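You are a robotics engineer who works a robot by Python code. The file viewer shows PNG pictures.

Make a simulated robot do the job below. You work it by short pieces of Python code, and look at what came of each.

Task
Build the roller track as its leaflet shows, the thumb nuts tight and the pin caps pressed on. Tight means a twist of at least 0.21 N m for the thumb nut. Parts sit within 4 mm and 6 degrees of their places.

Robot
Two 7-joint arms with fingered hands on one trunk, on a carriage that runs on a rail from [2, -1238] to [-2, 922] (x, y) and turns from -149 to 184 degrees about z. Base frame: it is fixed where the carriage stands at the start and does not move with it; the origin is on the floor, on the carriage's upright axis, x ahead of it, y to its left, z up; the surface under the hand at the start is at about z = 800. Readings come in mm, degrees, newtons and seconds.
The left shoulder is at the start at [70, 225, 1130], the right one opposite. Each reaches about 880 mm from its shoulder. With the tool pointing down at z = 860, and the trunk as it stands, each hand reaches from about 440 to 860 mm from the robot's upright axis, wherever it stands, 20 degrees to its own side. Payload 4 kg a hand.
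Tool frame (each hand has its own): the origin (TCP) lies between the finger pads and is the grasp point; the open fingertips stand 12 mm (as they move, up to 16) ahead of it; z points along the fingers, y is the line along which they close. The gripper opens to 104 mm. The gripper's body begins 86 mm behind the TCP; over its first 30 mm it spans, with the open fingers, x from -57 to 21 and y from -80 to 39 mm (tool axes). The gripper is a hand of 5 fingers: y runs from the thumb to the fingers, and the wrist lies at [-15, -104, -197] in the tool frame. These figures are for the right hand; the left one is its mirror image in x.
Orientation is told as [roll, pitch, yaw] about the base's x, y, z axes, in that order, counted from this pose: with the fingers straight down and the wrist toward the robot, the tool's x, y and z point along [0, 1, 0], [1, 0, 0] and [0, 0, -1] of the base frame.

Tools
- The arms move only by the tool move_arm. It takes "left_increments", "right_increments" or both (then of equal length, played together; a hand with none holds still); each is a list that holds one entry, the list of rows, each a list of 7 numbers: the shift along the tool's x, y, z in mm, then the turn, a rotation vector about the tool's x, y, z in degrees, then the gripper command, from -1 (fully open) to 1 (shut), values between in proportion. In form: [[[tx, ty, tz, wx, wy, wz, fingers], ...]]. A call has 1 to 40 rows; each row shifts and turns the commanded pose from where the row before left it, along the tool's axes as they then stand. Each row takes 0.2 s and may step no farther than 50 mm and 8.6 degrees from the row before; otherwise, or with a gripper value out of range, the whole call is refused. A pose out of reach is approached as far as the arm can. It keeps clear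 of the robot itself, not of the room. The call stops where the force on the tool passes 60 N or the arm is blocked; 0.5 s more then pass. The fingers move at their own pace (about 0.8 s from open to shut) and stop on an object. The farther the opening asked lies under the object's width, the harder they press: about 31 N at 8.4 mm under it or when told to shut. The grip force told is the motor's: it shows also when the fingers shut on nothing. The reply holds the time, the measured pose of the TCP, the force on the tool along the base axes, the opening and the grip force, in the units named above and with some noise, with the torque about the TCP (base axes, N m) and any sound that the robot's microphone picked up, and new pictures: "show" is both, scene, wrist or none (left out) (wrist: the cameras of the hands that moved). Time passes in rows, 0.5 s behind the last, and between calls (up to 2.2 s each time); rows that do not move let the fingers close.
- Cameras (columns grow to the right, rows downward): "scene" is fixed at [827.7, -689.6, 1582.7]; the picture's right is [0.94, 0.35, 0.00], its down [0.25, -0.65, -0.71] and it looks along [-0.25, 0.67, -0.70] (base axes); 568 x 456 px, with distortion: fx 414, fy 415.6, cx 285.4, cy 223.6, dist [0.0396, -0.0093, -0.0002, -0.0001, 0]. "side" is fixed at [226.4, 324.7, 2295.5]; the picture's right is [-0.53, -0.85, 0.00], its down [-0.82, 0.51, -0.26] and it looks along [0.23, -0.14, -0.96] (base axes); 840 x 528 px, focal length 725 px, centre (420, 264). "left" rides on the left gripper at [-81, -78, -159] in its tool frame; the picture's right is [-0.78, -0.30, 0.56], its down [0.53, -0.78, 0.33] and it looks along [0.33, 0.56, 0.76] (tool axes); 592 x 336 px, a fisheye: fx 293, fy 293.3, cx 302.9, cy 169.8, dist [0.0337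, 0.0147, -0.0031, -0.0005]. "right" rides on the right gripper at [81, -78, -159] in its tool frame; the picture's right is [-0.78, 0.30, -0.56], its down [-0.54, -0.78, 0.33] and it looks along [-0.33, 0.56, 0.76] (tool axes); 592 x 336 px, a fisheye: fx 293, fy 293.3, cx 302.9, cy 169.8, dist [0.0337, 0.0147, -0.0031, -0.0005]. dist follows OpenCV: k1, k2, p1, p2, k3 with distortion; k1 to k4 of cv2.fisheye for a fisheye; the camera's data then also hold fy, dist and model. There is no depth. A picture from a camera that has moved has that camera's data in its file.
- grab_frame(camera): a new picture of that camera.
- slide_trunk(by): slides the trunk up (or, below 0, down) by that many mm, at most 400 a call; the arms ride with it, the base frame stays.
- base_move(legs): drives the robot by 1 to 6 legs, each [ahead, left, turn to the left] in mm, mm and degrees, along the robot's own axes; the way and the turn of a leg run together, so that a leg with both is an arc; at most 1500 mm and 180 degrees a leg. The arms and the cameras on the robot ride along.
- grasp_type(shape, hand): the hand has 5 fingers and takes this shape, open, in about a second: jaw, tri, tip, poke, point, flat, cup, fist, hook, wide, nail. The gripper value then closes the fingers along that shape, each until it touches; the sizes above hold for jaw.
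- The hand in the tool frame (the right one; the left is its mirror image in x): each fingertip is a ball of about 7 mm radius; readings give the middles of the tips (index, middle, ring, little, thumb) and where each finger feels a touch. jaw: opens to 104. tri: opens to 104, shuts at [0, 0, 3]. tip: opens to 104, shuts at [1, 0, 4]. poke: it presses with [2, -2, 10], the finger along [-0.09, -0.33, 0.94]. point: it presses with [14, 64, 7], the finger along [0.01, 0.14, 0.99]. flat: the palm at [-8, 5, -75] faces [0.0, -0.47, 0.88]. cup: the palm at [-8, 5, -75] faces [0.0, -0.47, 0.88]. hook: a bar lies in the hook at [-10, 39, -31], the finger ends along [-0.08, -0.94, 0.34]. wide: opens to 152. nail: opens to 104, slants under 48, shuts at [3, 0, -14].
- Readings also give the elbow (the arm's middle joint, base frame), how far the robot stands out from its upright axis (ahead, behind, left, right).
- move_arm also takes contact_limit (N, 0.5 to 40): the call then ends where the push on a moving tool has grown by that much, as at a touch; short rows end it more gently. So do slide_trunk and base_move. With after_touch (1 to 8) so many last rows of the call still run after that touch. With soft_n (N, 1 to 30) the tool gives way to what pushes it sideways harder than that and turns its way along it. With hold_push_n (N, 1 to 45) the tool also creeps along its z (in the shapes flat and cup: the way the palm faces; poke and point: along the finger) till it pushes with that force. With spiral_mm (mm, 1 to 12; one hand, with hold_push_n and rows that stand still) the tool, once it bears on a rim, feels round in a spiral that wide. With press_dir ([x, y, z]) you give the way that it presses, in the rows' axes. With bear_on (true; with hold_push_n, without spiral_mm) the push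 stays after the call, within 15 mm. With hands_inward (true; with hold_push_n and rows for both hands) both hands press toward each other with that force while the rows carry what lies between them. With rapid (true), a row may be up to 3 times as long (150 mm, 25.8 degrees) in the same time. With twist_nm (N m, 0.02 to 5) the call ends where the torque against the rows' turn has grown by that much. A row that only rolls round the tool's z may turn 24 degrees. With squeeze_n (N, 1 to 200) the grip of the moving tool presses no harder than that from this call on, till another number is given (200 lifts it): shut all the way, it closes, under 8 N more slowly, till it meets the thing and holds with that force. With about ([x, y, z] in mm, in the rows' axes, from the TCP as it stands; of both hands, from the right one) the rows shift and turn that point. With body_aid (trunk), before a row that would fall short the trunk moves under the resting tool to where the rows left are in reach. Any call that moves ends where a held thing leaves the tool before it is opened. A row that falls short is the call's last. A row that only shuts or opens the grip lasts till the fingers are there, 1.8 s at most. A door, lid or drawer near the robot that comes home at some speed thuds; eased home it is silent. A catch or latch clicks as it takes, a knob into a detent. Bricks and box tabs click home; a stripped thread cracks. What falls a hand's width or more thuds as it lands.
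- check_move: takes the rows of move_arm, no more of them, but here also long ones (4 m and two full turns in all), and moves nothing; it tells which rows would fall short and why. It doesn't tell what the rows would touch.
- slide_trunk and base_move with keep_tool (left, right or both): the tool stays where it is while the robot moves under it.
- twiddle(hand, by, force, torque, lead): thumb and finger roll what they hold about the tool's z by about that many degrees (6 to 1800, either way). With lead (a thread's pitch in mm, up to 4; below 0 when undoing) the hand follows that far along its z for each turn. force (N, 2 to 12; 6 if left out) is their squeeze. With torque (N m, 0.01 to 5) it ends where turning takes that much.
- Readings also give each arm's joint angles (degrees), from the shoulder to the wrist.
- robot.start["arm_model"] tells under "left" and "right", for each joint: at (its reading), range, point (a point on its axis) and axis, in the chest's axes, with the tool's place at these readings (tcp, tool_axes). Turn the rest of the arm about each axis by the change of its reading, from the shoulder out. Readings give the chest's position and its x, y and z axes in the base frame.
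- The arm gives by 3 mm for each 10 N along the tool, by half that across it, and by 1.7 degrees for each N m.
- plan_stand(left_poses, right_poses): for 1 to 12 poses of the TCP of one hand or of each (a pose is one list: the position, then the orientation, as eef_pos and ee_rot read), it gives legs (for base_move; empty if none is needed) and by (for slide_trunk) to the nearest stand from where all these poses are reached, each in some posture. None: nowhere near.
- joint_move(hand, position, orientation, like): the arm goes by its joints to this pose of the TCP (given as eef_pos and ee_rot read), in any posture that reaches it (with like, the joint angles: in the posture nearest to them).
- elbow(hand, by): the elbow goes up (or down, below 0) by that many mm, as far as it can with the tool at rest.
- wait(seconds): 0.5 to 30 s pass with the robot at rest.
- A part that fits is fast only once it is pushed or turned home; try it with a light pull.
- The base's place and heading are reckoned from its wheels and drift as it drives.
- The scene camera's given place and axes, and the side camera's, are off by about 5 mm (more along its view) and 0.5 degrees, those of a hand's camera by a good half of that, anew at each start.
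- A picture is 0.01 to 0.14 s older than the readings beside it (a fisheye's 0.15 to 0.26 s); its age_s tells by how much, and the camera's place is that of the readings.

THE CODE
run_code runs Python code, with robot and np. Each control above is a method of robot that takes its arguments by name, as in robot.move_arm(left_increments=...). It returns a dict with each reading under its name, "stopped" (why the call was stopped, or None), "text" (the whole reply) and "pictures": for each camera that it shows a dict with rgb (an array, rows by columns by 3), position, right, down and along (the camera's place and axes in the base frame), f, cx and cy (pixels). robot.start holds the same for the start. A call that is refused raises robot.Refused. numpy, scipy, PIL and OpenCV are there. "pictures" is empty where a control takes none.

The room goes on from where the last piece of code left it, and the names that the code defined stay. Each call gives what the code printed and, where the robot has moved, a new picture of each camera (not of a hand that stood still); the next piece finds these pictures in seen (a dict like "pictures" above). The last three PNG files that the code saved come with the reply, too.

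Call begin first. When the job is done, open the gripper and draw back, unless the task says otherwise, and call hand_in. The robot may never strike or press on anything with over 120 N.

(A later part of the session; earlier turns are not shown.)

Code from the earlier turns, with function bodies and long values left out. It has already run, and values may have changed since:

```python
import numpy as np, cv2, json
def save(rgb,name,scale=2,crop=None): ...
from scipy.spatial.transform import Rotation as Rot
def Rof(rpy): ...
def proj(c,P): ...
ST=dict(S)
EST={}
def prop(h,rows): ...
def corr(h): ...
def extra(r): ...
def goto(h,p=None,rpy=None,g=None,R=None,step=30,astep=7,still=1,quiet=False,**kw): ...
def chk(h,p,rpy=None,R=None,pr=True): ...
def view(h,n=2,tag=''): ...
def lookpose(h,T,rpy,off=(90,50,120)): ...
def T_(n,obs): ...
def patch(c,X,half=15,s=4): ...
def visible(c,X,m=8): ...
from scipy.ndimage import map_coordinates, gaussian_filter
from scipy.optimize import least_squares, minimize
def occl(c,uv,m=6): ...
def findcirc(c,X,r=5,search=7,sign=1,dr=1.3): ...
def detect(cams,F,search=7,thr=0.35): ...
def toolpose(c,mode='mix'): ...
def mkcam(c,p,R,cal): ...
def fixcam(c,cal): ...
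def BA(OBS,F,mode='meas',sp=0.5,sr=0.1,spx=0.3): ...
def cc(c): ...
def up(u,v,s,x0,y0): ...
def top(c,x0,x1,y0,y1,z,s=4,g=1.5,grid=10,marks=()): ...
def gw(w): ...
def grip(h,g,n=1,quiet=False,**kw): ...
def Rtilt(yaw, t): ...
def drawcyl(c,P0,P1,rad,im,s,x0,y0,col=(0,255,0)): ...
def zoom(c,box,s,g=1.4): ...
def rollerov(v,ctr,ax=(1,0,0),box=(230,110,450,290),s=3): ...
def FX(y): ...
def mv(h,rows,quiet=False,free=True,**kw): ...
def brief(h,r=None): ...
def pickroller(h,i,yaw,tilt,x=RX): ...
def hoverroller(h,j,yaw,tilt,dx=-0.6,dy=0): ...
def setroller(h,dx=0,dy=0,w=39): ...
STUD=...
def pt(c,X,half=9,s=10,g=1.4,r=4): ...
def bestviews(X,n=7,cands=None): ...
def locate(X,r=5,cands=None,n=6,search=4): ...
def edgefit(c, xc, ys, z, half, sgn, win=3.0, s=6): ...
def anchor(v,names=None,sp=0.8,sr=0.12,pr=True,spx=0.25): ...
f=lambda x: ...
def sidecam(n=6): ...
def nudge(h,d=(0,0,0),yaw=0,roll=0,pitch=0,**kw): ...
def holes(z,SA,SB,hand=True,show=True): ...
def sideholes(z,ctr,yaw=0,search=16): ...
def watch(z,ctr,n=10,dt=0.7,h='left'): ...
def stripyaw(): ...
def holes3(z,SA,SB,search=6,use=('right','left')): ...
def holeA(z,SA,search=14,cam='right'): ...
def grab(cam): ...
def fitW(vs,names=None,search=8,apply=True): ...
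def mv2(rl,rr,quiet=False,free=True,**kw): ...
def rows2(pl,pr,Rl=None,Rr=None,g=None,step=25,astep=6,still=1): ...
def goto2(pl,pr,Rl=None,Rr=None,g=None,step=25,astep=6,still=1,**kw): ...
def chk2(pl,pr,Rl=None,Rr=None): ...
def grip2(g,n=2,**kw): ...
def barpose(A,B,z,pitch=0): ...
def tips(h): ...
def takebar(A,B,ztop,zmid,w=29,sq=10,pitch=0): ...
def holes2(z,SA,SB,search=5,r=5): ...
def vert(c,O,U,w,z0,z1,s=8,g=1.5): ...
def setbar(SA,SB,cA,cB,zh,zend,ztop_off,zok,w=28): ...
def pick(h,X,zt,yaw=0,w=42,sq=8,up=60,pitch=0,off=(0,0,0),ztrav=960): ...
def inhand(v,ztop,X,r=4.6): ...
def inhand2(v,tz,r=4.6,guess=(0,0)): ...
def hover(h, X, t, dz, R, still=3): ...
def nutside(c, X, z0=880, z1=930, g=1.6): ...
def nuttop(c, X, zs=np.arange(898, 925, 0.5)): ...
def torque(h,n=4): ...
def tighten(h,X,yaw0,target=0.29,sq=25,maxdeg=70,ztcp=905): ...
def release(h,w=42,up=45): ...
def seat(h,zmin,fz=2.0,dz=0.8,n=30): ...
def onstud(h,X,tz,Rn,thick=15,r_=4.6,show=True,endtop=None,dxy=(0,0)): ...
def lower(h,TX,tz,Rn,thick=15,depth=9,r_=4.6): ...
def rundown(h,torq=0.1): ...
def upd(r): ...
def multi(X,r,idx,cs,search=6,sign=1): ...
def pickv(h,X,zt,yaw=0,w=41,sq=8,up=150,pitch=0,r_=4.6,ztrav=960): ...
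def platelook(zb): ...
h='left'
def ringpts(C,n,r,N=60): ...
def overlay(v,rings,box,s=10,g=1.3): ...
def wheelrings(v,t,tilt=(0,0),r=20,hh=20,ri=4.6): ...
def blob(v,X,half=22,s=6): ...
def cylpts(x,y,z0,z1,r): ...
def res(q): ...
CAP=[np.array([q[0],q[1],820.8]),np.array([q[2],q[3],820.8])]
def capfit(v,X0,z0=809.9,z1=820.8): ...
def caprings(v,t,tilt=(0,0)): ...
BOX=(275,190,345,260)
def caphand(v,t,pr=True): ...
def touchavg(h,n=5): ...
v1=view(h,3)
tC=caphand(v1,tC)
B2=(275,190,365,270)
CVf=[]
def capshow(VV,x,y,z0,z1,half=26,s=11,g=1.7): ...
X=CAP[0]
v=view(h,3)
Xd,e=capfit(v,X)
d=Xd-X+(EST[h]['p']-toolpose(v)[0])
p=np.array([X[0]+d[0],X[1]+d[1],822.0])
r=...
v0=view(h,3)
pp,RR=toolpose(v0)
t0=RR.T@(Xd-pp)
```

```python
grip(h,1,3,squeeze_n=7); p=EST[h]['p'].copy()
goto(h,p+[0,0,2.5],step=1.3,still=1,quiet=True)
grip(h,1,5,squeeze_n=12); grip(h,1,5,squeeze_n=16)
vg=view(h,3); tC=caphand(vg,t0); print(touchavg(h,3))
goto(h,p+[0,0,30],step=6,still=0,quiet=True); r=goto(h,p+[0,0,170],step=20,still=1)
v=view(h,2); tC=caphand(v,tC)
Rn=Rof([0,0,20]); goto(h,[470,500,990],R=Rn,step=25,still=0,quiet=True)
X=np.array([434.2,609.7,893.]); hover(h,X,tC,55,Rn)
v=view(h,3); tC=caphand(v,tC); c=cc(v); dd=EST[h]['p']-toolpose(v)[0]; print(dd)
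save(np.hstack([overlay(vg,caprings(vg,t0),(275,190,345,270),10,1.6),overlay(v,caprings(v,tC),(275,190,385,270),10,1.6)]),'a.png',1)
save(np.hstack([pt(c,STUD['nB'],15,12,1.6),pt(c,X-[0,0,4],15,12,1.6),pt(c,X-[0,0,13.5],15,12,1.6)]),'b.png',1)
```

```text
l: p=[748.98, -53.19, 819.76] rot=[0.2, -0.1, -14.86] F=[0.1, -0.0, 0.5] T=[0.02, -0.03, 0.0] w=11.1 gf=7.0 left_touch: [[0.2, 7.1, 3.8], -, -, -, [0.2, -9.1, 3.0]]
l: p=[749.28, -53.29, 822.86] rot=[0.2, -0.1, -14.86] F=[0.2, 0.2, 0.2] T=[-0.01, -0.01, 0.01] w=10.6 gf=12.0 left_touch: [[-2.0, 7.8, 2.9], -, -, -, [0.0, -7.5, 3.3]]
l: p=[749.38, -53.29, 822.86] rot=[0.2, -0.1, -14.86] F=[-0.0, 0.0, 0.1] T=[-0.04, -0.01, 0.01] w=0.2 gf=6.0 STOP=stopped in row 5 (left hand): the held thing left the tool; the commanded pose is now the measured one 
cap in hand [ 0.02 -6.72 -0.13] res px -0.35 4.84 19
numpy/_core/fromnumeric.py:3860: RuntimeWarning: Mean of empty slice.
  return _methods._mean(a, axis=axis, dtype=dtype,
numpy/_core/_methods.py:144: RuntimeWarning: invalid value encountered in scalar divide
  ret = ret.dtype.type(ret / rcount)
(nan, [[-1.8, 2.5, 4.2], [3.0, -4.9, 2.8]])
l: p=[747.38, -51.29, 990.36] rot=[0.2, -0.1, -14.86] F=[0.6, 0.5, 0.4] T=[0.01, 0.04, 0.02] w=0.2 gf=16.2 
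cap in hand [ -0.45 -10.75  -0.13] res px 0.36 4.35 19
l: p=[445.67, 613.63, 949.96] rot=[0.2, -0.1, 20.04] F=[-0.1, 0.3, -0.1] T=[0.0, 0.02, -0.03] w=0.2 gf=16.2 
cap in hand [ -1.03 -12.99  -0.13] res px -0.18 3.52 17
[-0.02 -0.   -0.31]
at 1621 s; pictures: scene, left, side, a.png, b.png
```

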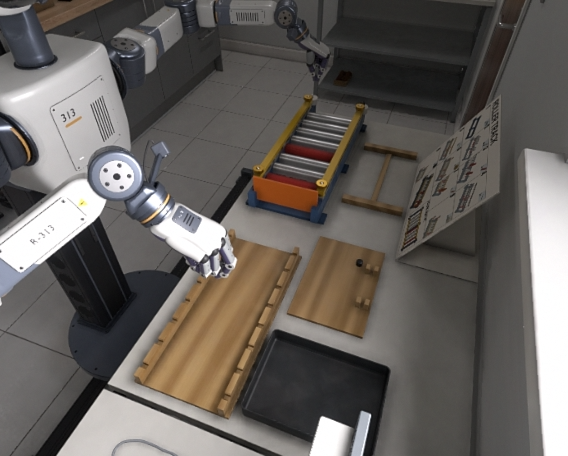

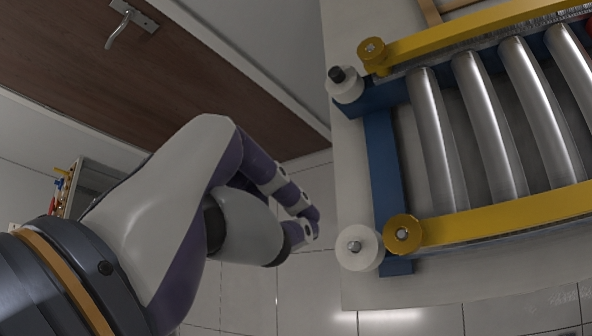

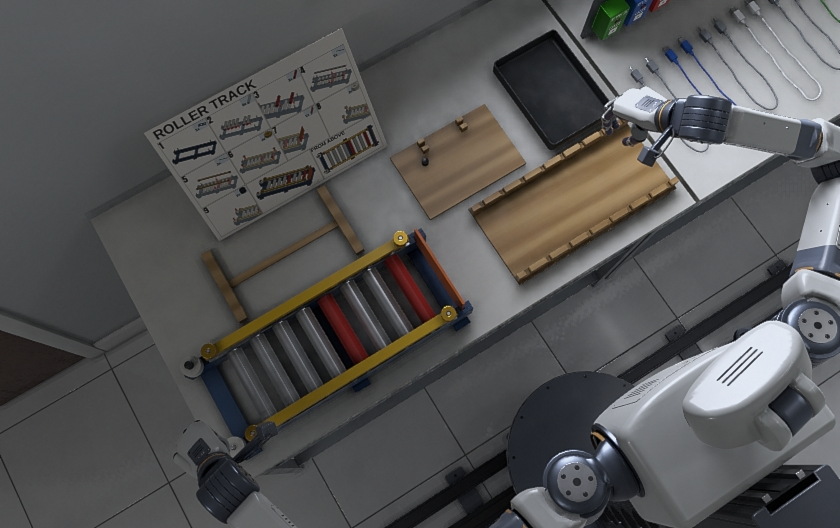

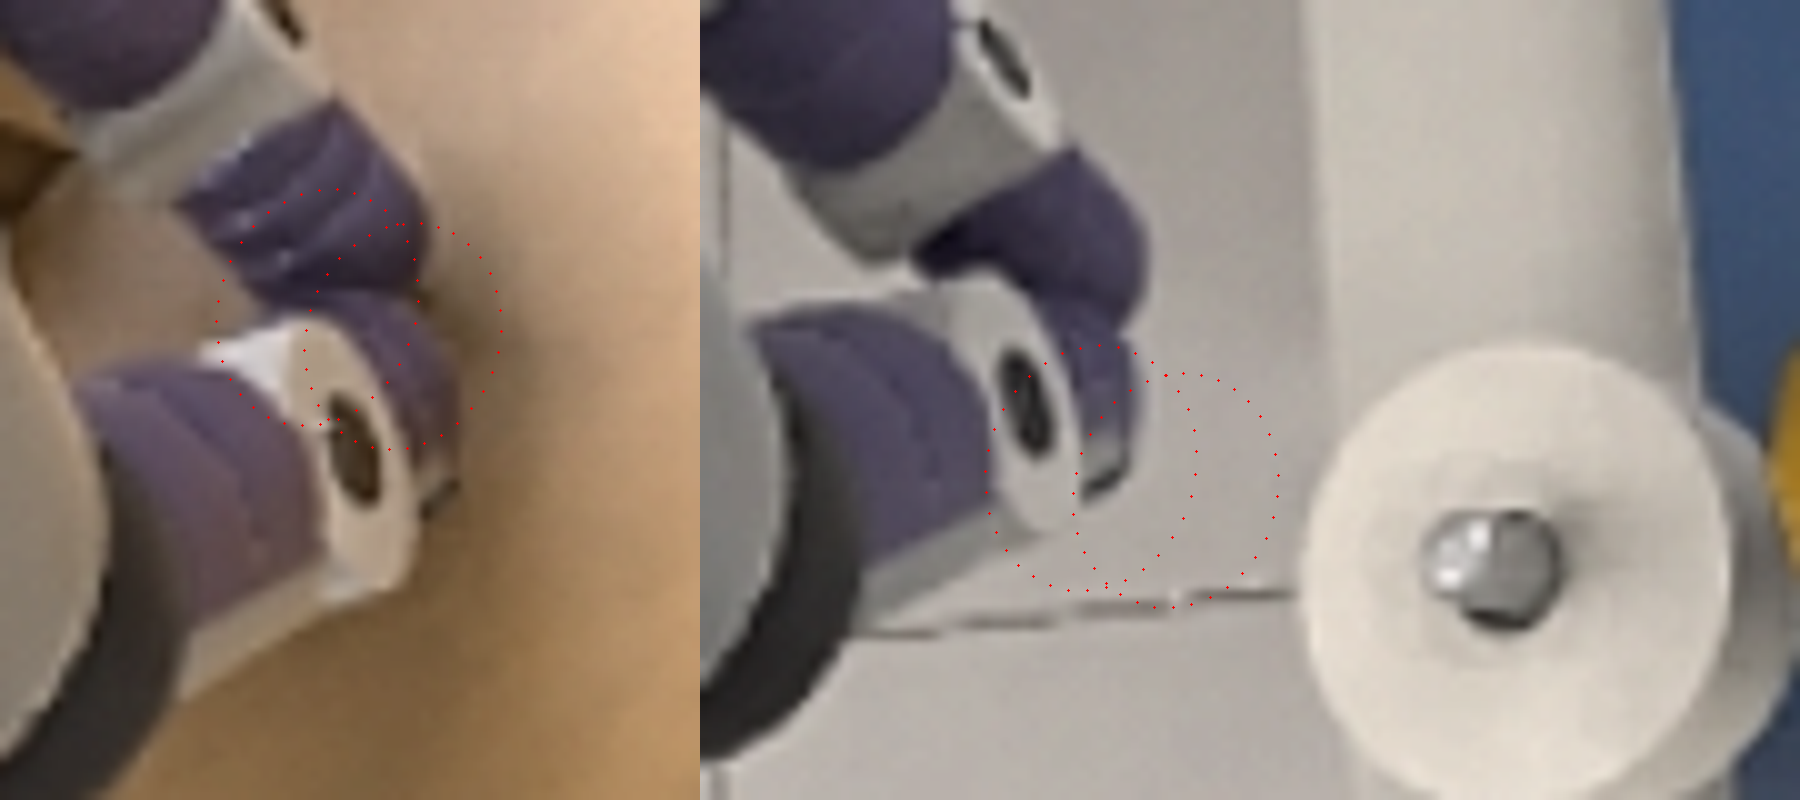

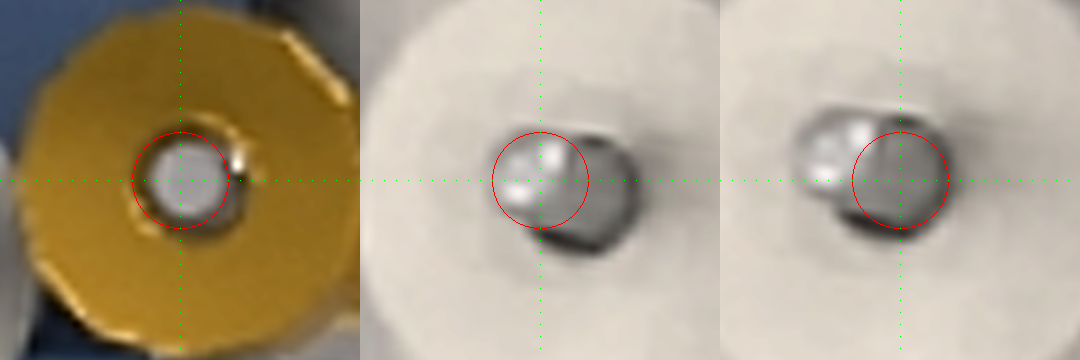

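```python
goto(h,[460,580,1000],g=gw(26),still=0,quiet=True)
goto(h,[700,100,1000],rpy=[0,0,-15],still=0,quiet=True)
CV=[]
for p_,rp in [([740,30,900],[0,0,-15]),([760,-17,880],[0,0,-15]),([720,-17,870],[0,0,0]),([770,60,875],[0,0,0])]:
    goto(h,p_,rpy=rp,step=15,still=3); CV.append(view(h,3))
row=[]
for v_ in CV:
    u=proj(cc(v_),np.array([[762,-17,815.]]))[0]; b=(int(u[0]-40),int(u[1]-40),int(u[0]+40),int(u[1]+40))
    row.append(overlay(v_,[],b,6,1.8))
save(np.hstack(row),'a.png',1)
save(np.hstack([top(cc(v_),730,820,-60,20,815,6,1.5) for v_ in CV]),'b.png',1)
```

```text
l: p=[739.13, 29.51, 899.96] rot=[0.1, -0.1, -15.06] F=[0.3, 0.3, -0.2] T=[-0.04, 0.02, 0.0] w=24.9 gf=0.0 
l: p=[758.86, -16.98, 878.56] rot=[0.1, -0.2, -15.06] F=[0.2, -0.0, 0.1] T=[-0.03, 0.03, -0.01] w=24.9 gf=0.0 
l: p=[721.26, -17.7, 869.46] rot=[-0.2, 0.1, 0.24] F=[-0.2, -0.1, 0.4] T=[0.0, -0.02, -0.01] w=24.9 gf=0.0 
l: p=[769.61, 59.43, 875.26] rot=[-0.2, 0.1, 0.24] F=[0.4, -0.1, -0.3] T=[0.01, -0.02, 0.0] w=24.9 gf=0.0
at 1634 s; pictures: scene, left, side, a.png, b.png
```

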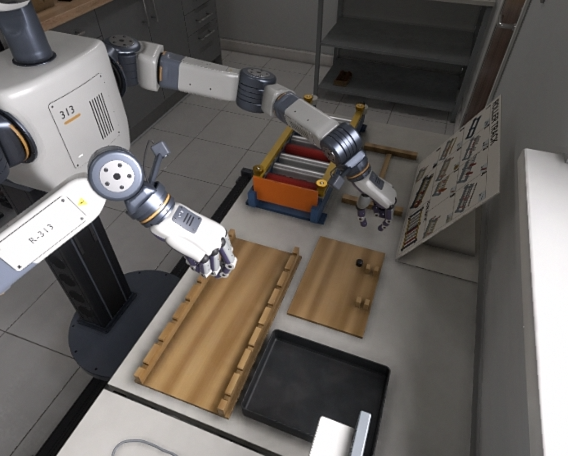

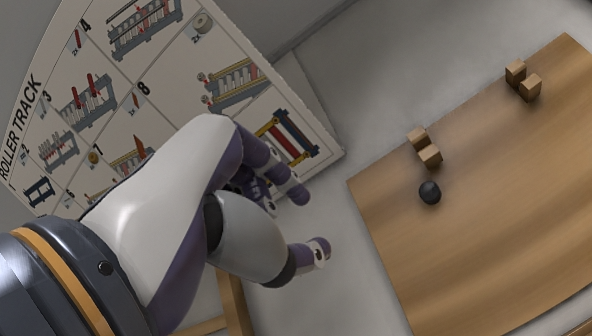

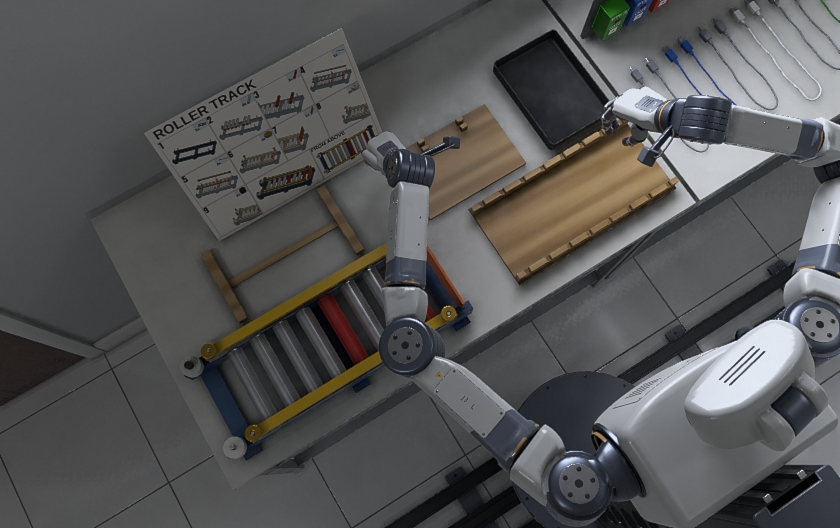

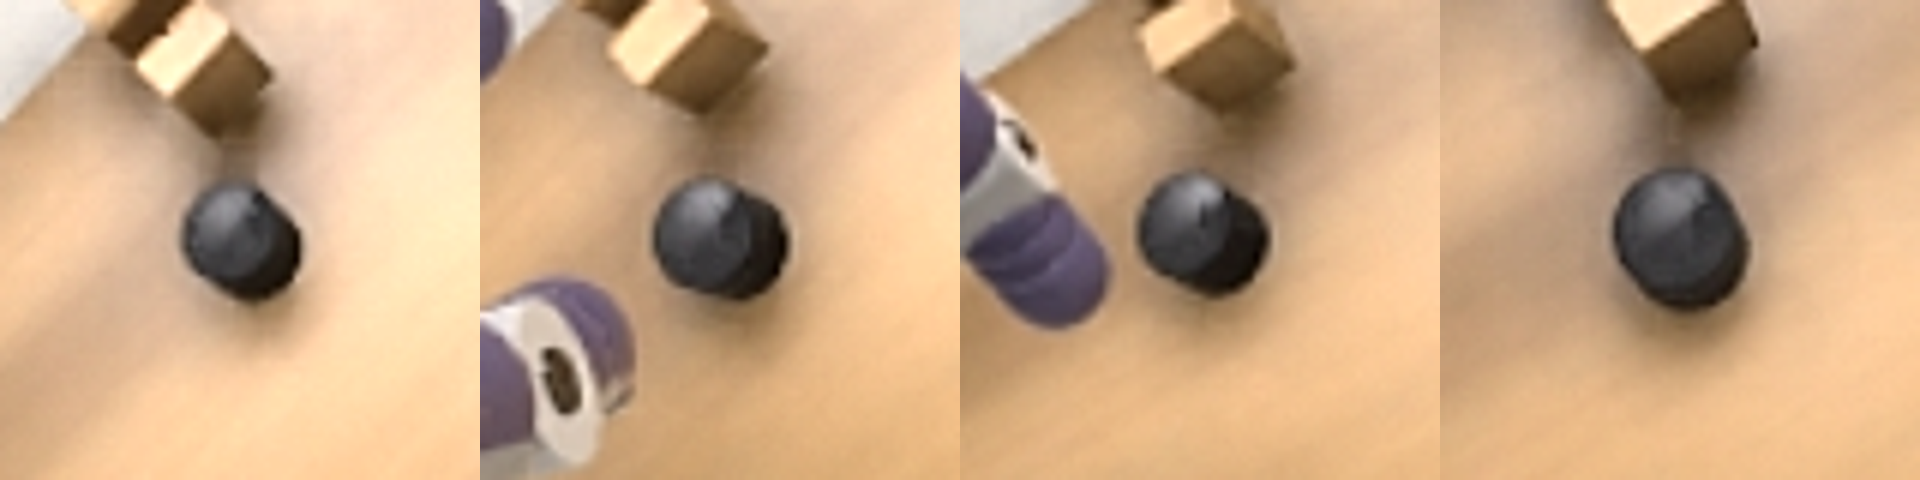

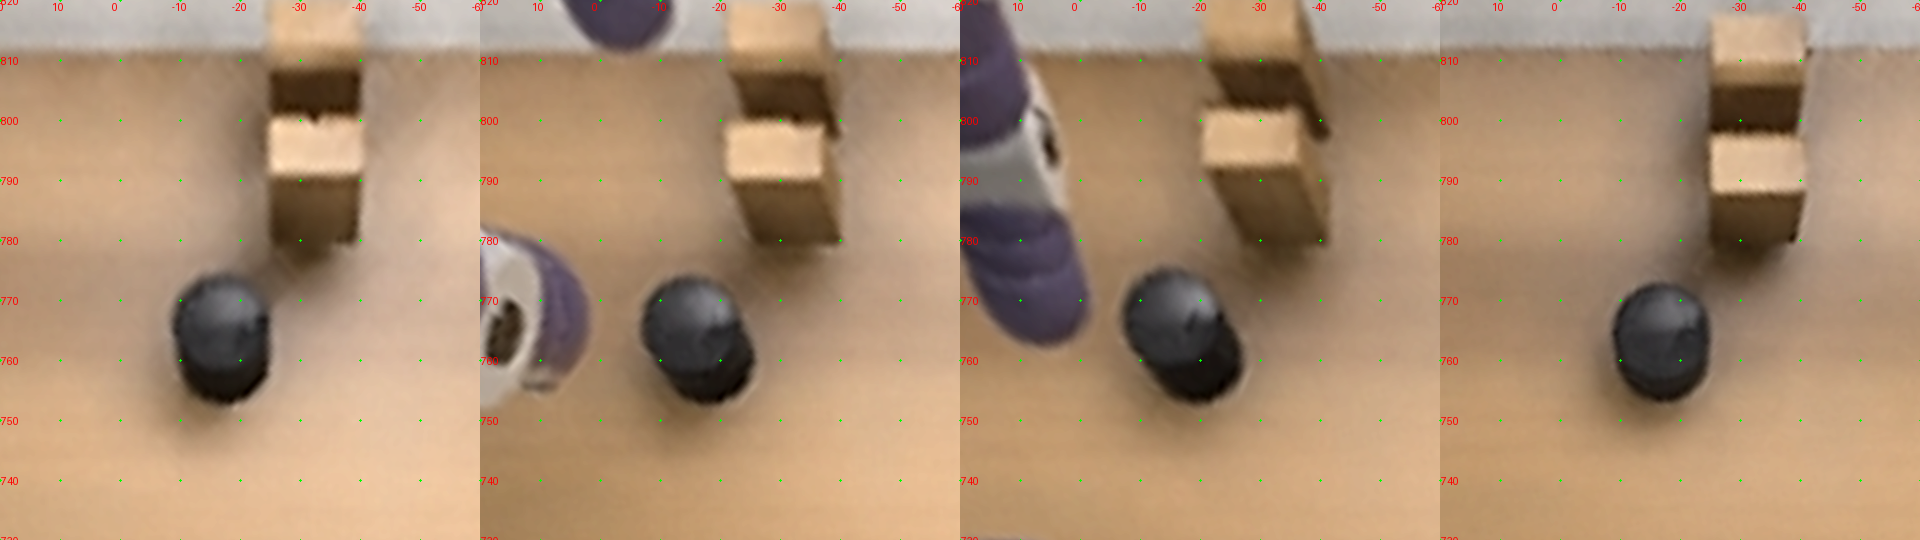

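```python
E=[capfit(v_,np.array([763,-17,820.8])) for v_ in CV]; print(E)
X=np.median([e[0] for e in E],0); print(X)
Rn=Rof([0,0,20]); print(chk(h,[X[0],X[1],819],R=Rn))
goto(h,[X[0],X[1],880],R=Rn,step=15,still=0,quiet=True)
goto(h,[X[0],X[1],852],step=10,still=3); v=view(h,3); Xd,e=capfit(v,X); d=Xd-X+(EST[h]['p']-toolpose(v)[0]); print(Xd,e,d)
p=np.array([X[0]+d[0],X[1]+d[1],822.0])
goto(h,p+[0,0,22],step=6,still=1,quiet=True)
r=goto(h,p,step=2,still=3,contact_limit=2.5)
if not r['stopped']:
    for k in range(8):
        r=nudge(h,[0,0,-0.7],quiet=True); print(round(EST[h]['p'][2],2),r[h+'_mean force'],r.get('left_touch'))
        if r[h+'_mean force'][2]>0.6: break
    nudge(h,[0,0,0.9])
v0=view(h,3); pp,RR=toolpose(v0); t0=RR.T@(Xd-pp); print(t0); caphand(v0,t0); print(ST['left_fingertips'])
save(overlay(v0,caprings(v0,t0),BOX,12,1.8),'a.png',1)
```

```text
[(array([763.87, -17.47, 820.8 ]), np.float64(2.2217085260741953)), (array([763.19, -16.53, 820.8 ]), np.float64(0.6386788796118263)), (array([763.8 , -17.38, 820.8 ]), np.float64(0.8123827868342914)), (array([762.63, -17.07, 820.8 ]), np.float64(0.3507263571149603))]
[763.49 -17.22 820.8 ]
True
l: p=[763.06, -18.68, 851.26] rot=[-0.1, 0.3, 19.74] F=[0.1, 0.2, -0.1] T=[0.02, 0.03, -0.01] w=24.9 gf=0.0 
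[762.62 -16.18 820.8 ] 1.1510625909168464 [-0.43  1.63  0.21]
l: p=[762.56, -15.68, 821.46] rot=[-0.1, 0.3, 19.74] F=[-0.2, 0.1, -0.1] T=[0.01, -0.03, -0.01] w=24.9 gf=0.1 
821.23 [0.3, 0.14, 0.05] None
820.53 [0.22, 0.11, -0.1] None
819.83 [0.16, 0.27, 1.4] [[-3.2, 22.4, 11.9], None, None, None, None]
l: p=[762.66, -15.88, 820.06] rot=[-0.1, 0.3, 19.74] F=[0.0, -0.2, 0.5] T=[-0.02, 0.01, 0.01] w=24.5 gf=0.1 left_touch: [[-2.8, 21.9, 12.7], -, -, -, -]
[-0.3  -0.31 -0.03]
cap in hand [-0.78 -0.94 -0.03] res px 0.21 1.29 17
[[-0.1, 19.3, 4.1], [7.8, -2.8, -46.7], [25.1, -7.4, -56.1], [36.6, -7.7, -62.7], [-0.2, -20.2, 3.7]]
at 1644 s; pictures: scene, left, side, a.png
```

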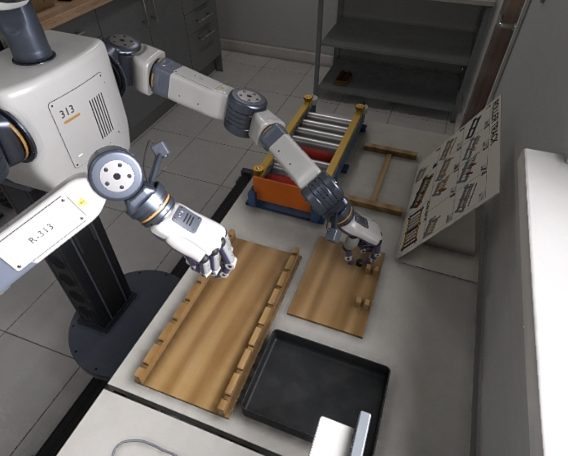

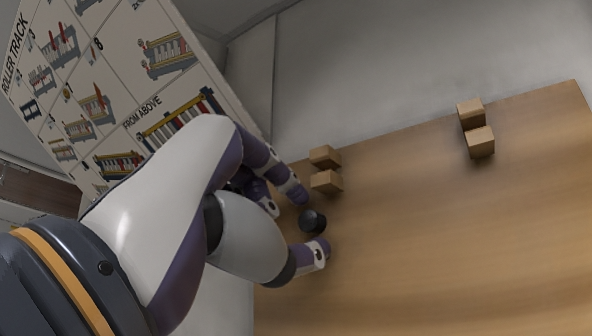

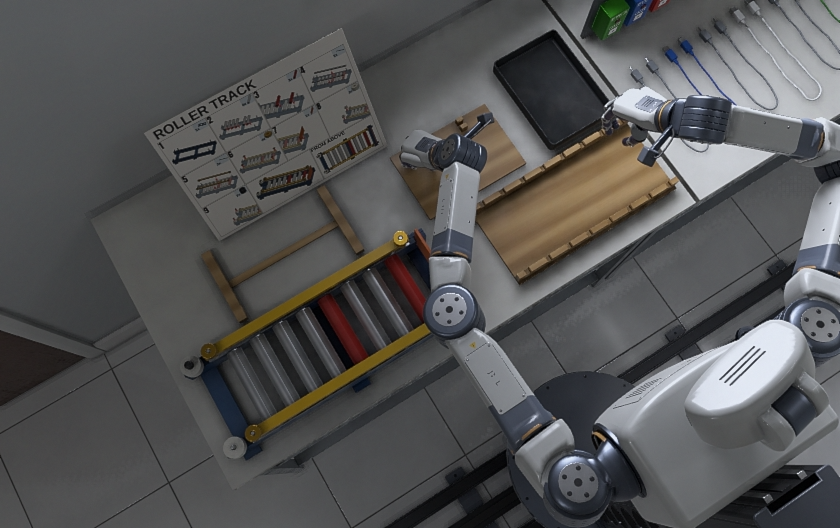

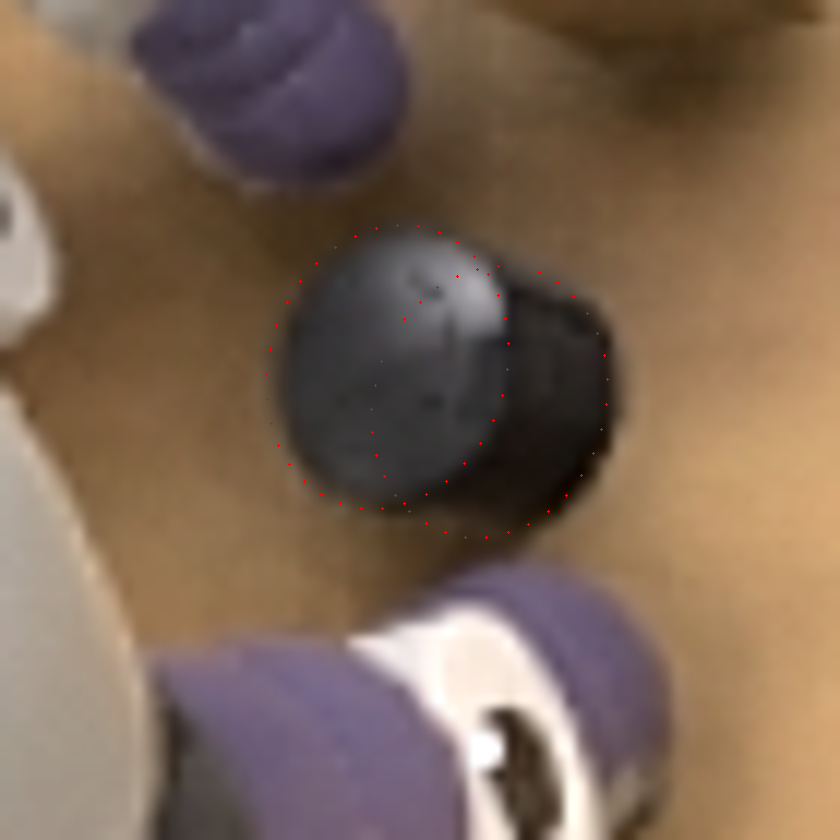

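```python
nudge(h,Rn@np.array([-0.5,-0.3,0])+[0,0,0.3]); t0=t0+[0,0,0.3]
r=grip(h,1,4,squeeze_n=5); print(touchavg(h,4))
vg=view(h,3); tC=caphand(vg,t0); p=EST[h]['p'].copy()
ok=not r['stopped'] and ST['left_width']>5
for d in ([0,0,2.5],[-15,0,2.5],[-15,15,2.5],[-40,0,2.5],[-20,0,2.5]):
    if not ok: break
    r=goto(h,p+d,step=8,still=2); ok=not r['stopped'] and ST['left_width']>5
if ok: print(touchavg(h,4))
v=view(h,3); tC=caphand(v,tC)
save(np.hstack([overlay(w_,caprings(w_,t0),BOX,9,1.8) for w_ in (vg,v)]),'a.png',1)
```

```text
l: p=[762.76, -17.18, 821.16] rot=[-0.1, 0.3, 19.74] F=[0.0, -0.1, 0.2] T=[-0.04, 0.01, -0.01] w=24.5 gf=0.2 
l: p=[762.76, -17.18, 821.46] rot=[-0.1, 0.3, 19.74] F=[-0.1, -0.0, 0.3] T=[0.0, 0.02, 0.01] w=8.9 gf=4.9 left_touch: [[-1.2, 6.3, 5.2], -, -, -, [-0.6, -8.5, 2.4]]
([[-0.8, 7.1, 4.7], [0.3, -9.0, 3.0]], [[-0.9, 12.7, 4.6], [0.7, -13.9, 3.7]])
cap in hand [-0.11 -1.45  0.27] res px 0.15 1.22 17
l: p=[763.26, -16.58, 823.96] rot=[-0.2, 0.3, 19.74] F=[0.1, 0.0, -0.2] T=[0.0, 0.02, 0.02] w=8.7 gf=4.2 left_touch: [[-0.5, 7.2, 4.6], -, -, -, [-0.5, -9.0, 3.0]]
l: p=[747.36, -17.49, 823.16] rot=[-0.1, 0.3, 19.74] F=[-0.3, 0.2, -0.3] T=[0.0, 0.0, 0.0] w=8.7 gf=5.3 left_touch: [[-1.2, 7.2, 4.9], -, -, -, [-0.3, -9.0, 3.2]]
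l: p=[747.95, -2.29, 823.86] rot=[-0.2, 0.3, 19.74] F=[-0.2, -0.2, -0.4] T=[0.0, -0.04, 0.0] w=8.6 gf=4.8 left_touch: [[-0.6, 7.1, 5.3], -, -, -, [0.3, -8.9, 3.0]]
l: p=[722.76, -16.7, 822.26] rot=[-0.1, 0.3, 19.74] F=[-0.1, 0.1, -0.3] T=[0.0, 0.0, 0.02] w=8.6 gf=5.1 left_touch: [[-1.1, 6.6, 4.4], -, -, -, [-0.2, -9.3, 4.1]]
l: p=[742.56, -16.09, 824.46] rot=[-0.2, 0.3, 19.74] F=[-0.1, 0.3, -0.0] T=[0.01, 0.01, 0.02] w=8.6 gf=4.9 left_touch: [[-0.9, 6.8, 4.9], -, -, -, [0.2, -8.9, 3.2]]
([[-1.0, 7.4, 4.9], [0.1, -8.8, 2.7]], [[-0.9, 12.7, 4.6], [-0.4, -12.6, 2.9]])
cap in hand [-0.28 -1.85  0.27] res px 0.41 2.7 17
at 1655 s; pictures: scene, left, side, a.png
```

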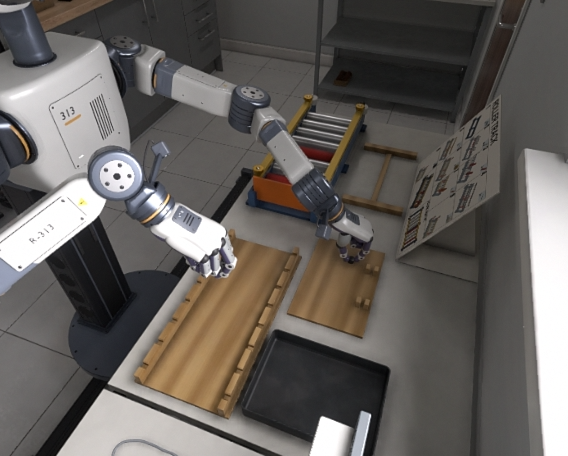

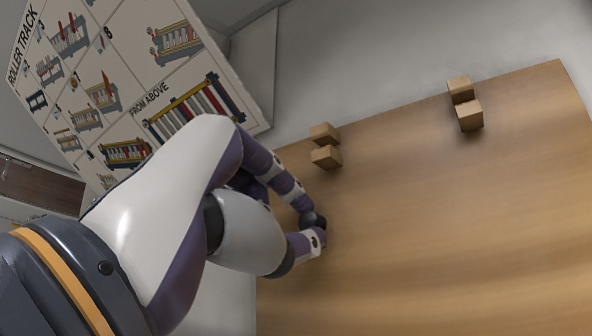

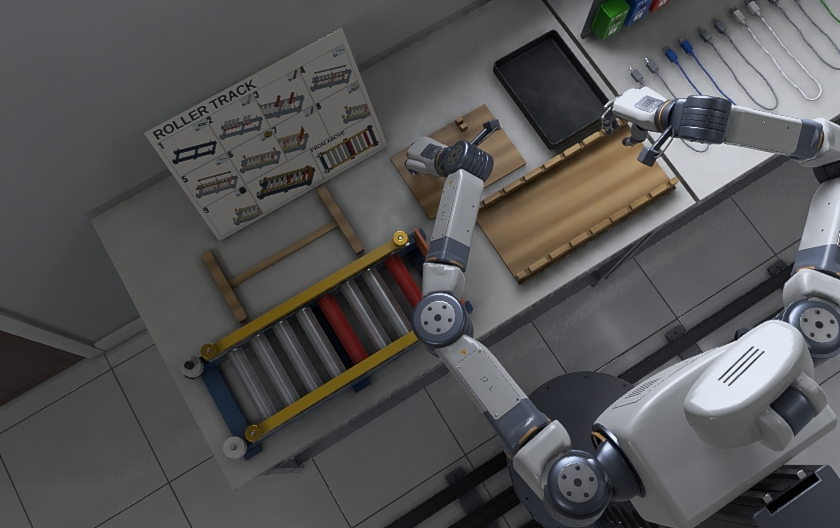

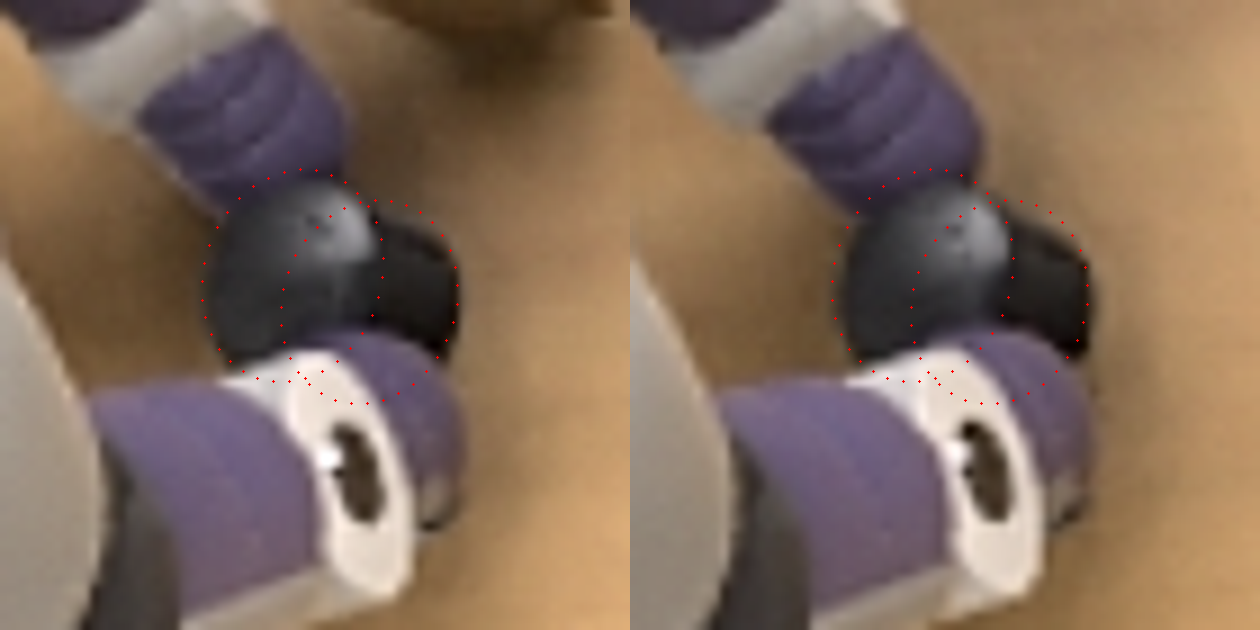

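```python
VV=[v]
for d in ([-80,-60,4],[-30,-120,4],[-70,-30,4],[-40,-60,4]):
    r=goto(h,p+d,step=15,still=2); 
    if r['stopped'] or ST['left_width']<5: break
    VV.append(view(h,3)); caphand(VV[-1],tC)
print(touchavg(h,4))
save(np.hstack([overlay(w_,caprings(w_,t0),(285,195,340,250),7,1.8) for w_ in VV]),'a.png',1)
```

```text
l: p=[682.7, -76.73, 824.46] rot=[-0.1, 0.3, 19.74] F=[-0.3, 0.1, 0.2] T=[0.01, -0.03, -0.03] w=8.6 gf=5.3 left_touch: [[-0.7, 7.9, 4.9], -, -, -, [-1.0, -9.1, 2.3]]
cap in hand [-0.31 -1.89  0.27] res px 0.39 2.71 17
l: p=[730.93, -136.8, 825.36] rot=[-0.2, 0.4, 19.84] F=[0.4, -0.2, -0.1] T=[-0.01, -0.02, -0.05] w=10.5 gf=5.2 left_touch: [[-1.2, 5.6, 4.2], -, -, -, [-0.3, -9.7, 3.0]]
cap in hand [ 0.15 -2.64  0.27] res px 0.19 0.54 17
l: p=[692.78, -46.72, 825.56] rot=[-0.2, 0.3, 19.84] F=[0.2, 0.2, 0.0] T=[0.04, 0.0, 0.01] w=10.5 gf=4.9 left_touch: [[-0.9, 5.5, 3.6], -, -, -, [0.2, -9.9, 3.0]]
cap in hand [-0.53 -2.36  0.27] res px 0.12 0.98 17
l: p=[722.4, -74.8, 825.06] rot=[-0.3, 0.3, 19.84] F=[0.3, -0.1, -0.3] T=[0.01, 0.0, -0.02] w=10.5 gf=4.8 left_touch: [[-0.6, 6.3, 4.4], -, -, -, [0.5, -9.8, 3.1]]
cap in hand [-0.55 -2.26  0.27] res px 0.18 0.82 17
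([[-1.0, 5.6, 3.6], [-0.1, -9.8, 3.1]], [[-1.3, 9.9, 4.3], [0.3, -13.6, 3.0]])
at 1663 s; pictures: scene, left, side, a.png
```

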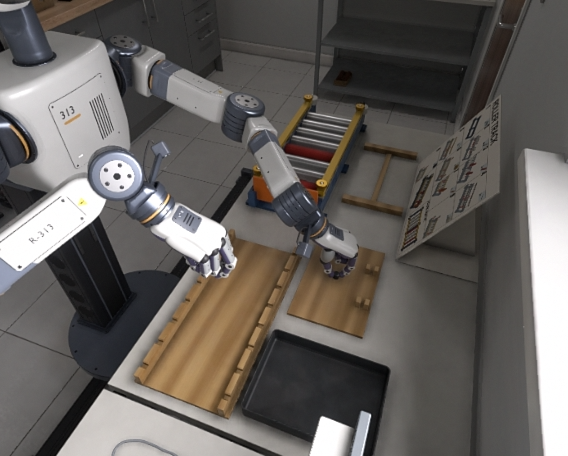

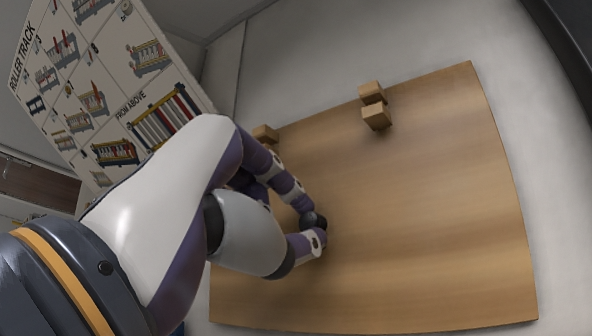

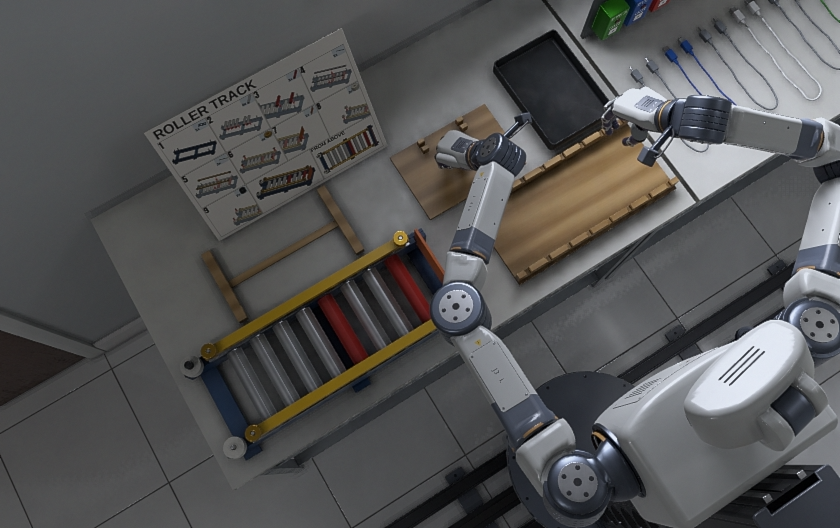

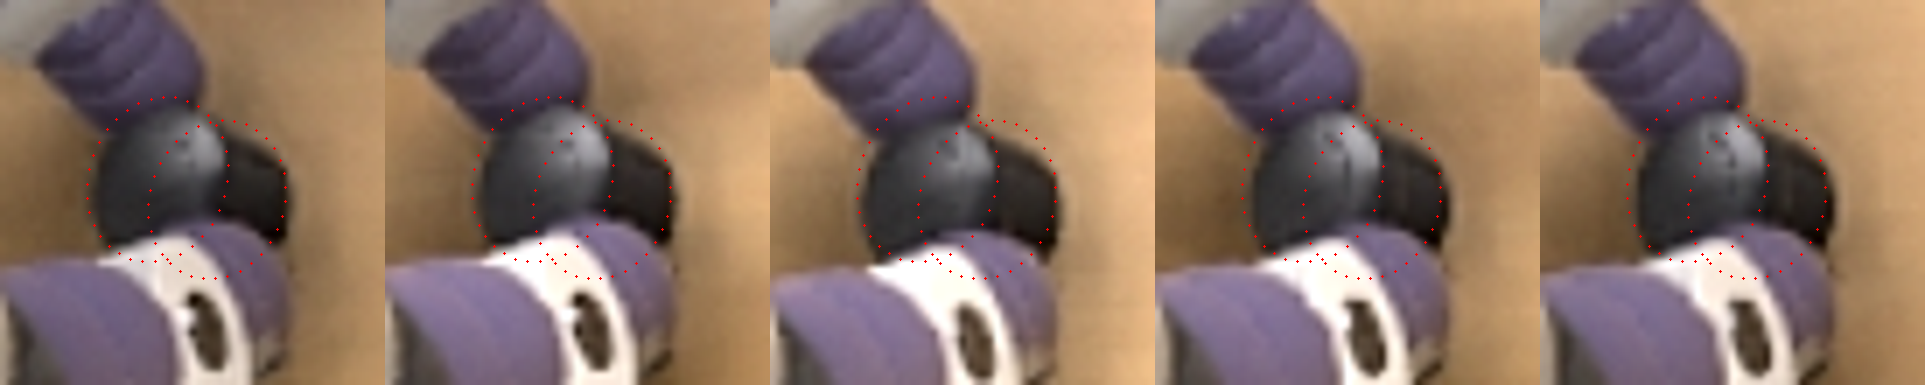

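```python
def held(r): return (not r['stopped']) and r['left_width']>5
X=np.array([434.2,609.7,893.]); tC=np.array([-0.55,-2.2,0.27])
ok=True
for pt_,st in (([722,-74,880],10),([690,0,965],15),([540,180,965],18),([500,480,950],18)):
    r=goto(h,pt_,R=Rn,step=st,still=1)
    if not held(r): ok=False; break
if ok:
    r=hover(h,X,tC,42,Rn); ok=held(r)
if ok:
    v=view(h,3); tC=caphand(v,tC); c=cc(v); dd=EST[h]['p']-toolpose(v)[0]; print(dd, touchavg(h,3))
    save(overlay(v,caprings(v,tC),(275,190,385,270),10,1.6),'a.png',1)
    save(np.hstack([pt(c,STUD['nB'],15,12,1.6),pt(c,X-[0,0,4],15,12,1.6),pt(c,X-[0,0,13.5],15,12,1.6)]),'b.png',1)
```

```text
l: p=[722.3, -73.8, 881.66] rot=[-0.2, -0.2, 20.34] F=[0.9, 0.5, 0.5] T=[0.04, -0.03, -0.01] w=10.5 gf=4.7 left_touch: [[-1.2, 5.8, 3.8], -, -, -, [0.6, -9.5, 2.6]]
l: p=[689.15, 0.28, 965.66] rot=[0.2, 0.1, 20.24] F=[-0.3, -1.0, 0.7] T=[0.01, -0.01, -0.03] w=10.5 gf=4.7 left_touch: [[-0.6, 5.7, 4.5], -, -, -, [-1.6, -9.4, 2.3]]
l: p=[539.04, 178.78, 966.26] rot=[0.2, 0.0, 20.24] F=[-0.6, 0.1, 0.8] T=[0.01, 0.02, 0.05] w=9.8 gf=4.3 left_touch: [[-1.2, 6.8, 4.6], -, -, -, [0.3, -8.4, 2.9]]
l: p=[498.15, 478.56, 951.76] rot=[0.2, 0.0, 20.24] F=[0.5, 0.5, 0.6] T=[0.03, 0.0, 0.01] w=7.1 gf=5.0 left_touch: [[-1.2, 8.0, 5.0], -, -, -, [0.3, -8.3, 2.8]]
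l: p=[435.17, 609.42, 935.96] rot=[0.2, 0.0, 20.24] F=[-0.4, 0.0, -0.2] T=[0.01, 0.0, -0.04] w=9.3 gf=5.3 left_touch: [[-0.7, 6.8, 5.0], -, -, -, [-1.4, -9.1, 2.0]]
cap in hand [-0.68 -2.51  0.27] res px 0.18 3.54 17
[ 0.71  0.5  -0.62] ([[-1.2, 7.2, 3.5], [-1.5, -8.9, 3.1]], [[-1.3, 10.2, 3.6], [0.5, -13.3, 2.8]])
at 1677 s; pictures: scene, left, side, a.png, b.png
```

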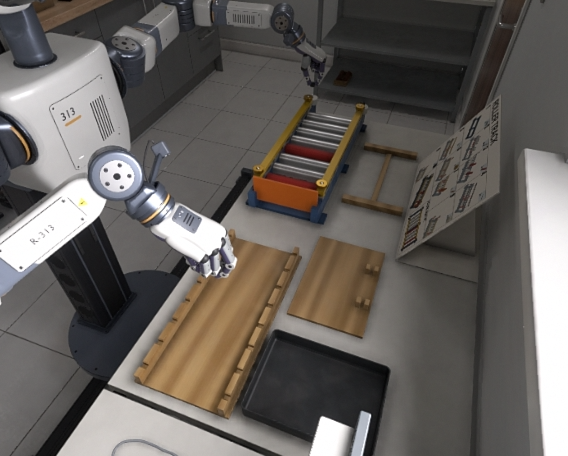

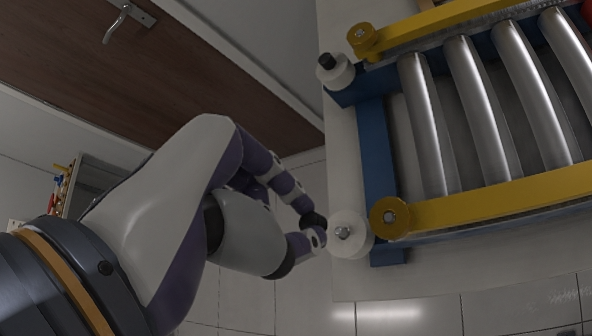

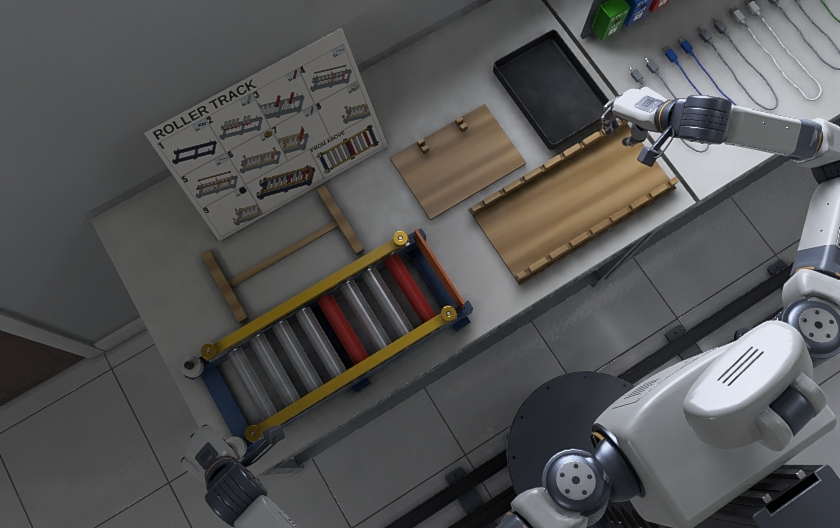

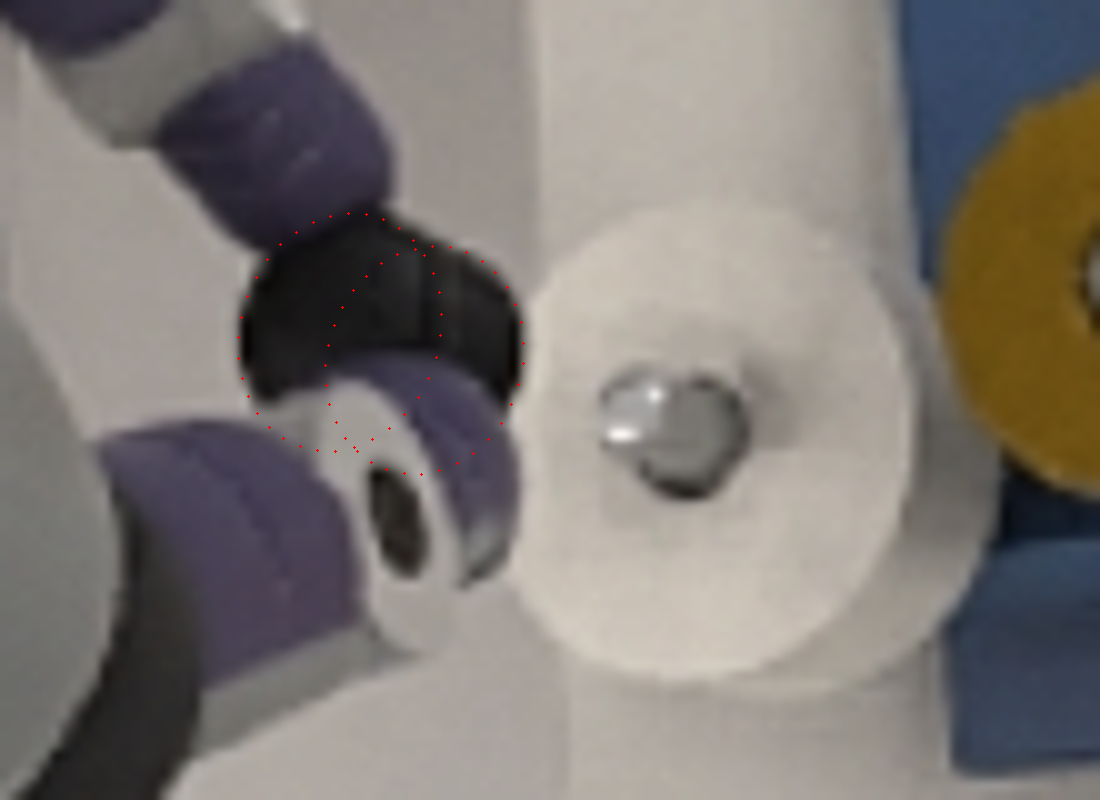

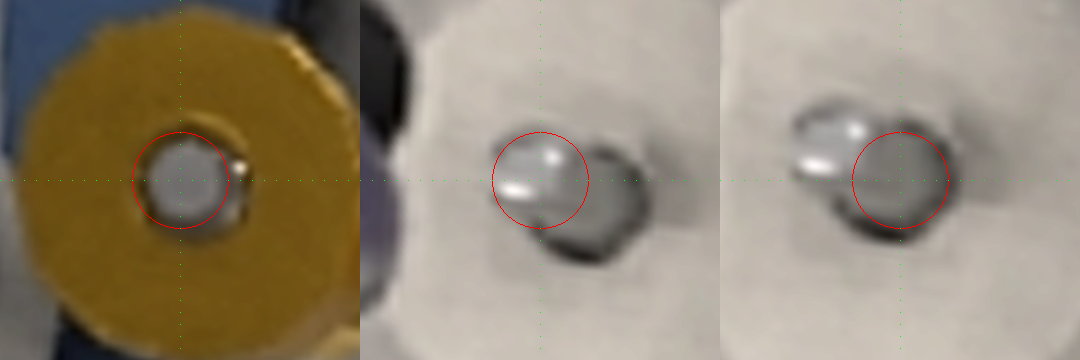

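```python
def capfit4(v,t,tilt=(0,0),pr=True):
    c=cc(v); g=np.log(v['rgb'].astype(float)[...,0]+25); x=np.r_[t[:2],tilt]; tz=t[2]
    angs=np.radians(np.r_[np.arange(150,222,6),np.arange(-78,16,6)]); D=np.c_[np.cos(angs),np.sin(angs)]
    # dark-to-bright edge points on rays from the middle
    U=np.vstack([proj(c,P) for P in caprings(v,[x[0],x[1],tz],x[2:])]); m=U.mean(0); Pts=[]
    for a in np.radians(np.r_[np.arange(165,216,4),np.arange(-88,16,4)]):
        s_=np.arange(6,19,.1); pr_=map_coordinates(g,[m[1]+s_*np.sin(a),m[0]+s_*np.cos(a)],order=3); gd=np.gradient(pr_); j=gd.argmax()
        if pr_[min(j+15,len(s_)-1)]-pr_[max(j-15,0)]>0.6: Pts.append(m+s_[j]*np.array([np.cos(a),np.sin(a)]))
    Pts=np.array(Pts); th=np.linspace(0,2*np.pi,180,endpoint=False); DD=np.c_[np.cos(th),np.sin(th)]
    def f(x):
        U=np.vstack([proj(c,P) for P in caprings(v,[x[0],x[1],tz],x[2:])]); sup=(U@DD.T).max(0)
        return np.r_[((Pts@DD.T)-sup).max(1)/0.3,x[2:]/15]
    s=least_squares(f,x,loss='soft_l1',x_scale=[1,1,5,5]); x=s.x
    n=Rot.from_euler('xy',x[2:],degrees=True).apply([0,0,1]); b=np.r_[x[:2],tz]+10.9*n
    if pr: print('top',np.round(x[:2],2),'tilt',np.round(x[2:],1),'bottom',np.round(b,2),'res',np.round(np.abs(f(x)).mean()*.3,2),len(Pts))
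    return np.r_[x[:2],tz],x[2:],b
ims=[]
for w_ in (v0,vg,VV[-1],v):
    t_,tl,b=capfit4(w_,tC); ims.append(overlay(w_,caprings(w_,t_,tl),(285,195,340,250),8,2.2))
save(np.hstack(ims),'a.png',1)
```

```text
top [ 1.26 -2.06] tilt [ 18. -31.] bottom [-4.08 -5.43  9.16] res 0.35 16
top [-0.34 -0.19] tilt [11.1  0.8] bottom [-0.19 -2.29 10.96] res 0.15 15
top [-0.68 -1.74] tilt [4.4 1.4] bottom [-0.42 -2.58 11.13] res 0.11 22
top [-1.1  -2.81] tilt [-2.7  4.2] bottom [-0.31 -2.29 11.13] res 0.13 39
at 1677 s; pictures: a.png
```

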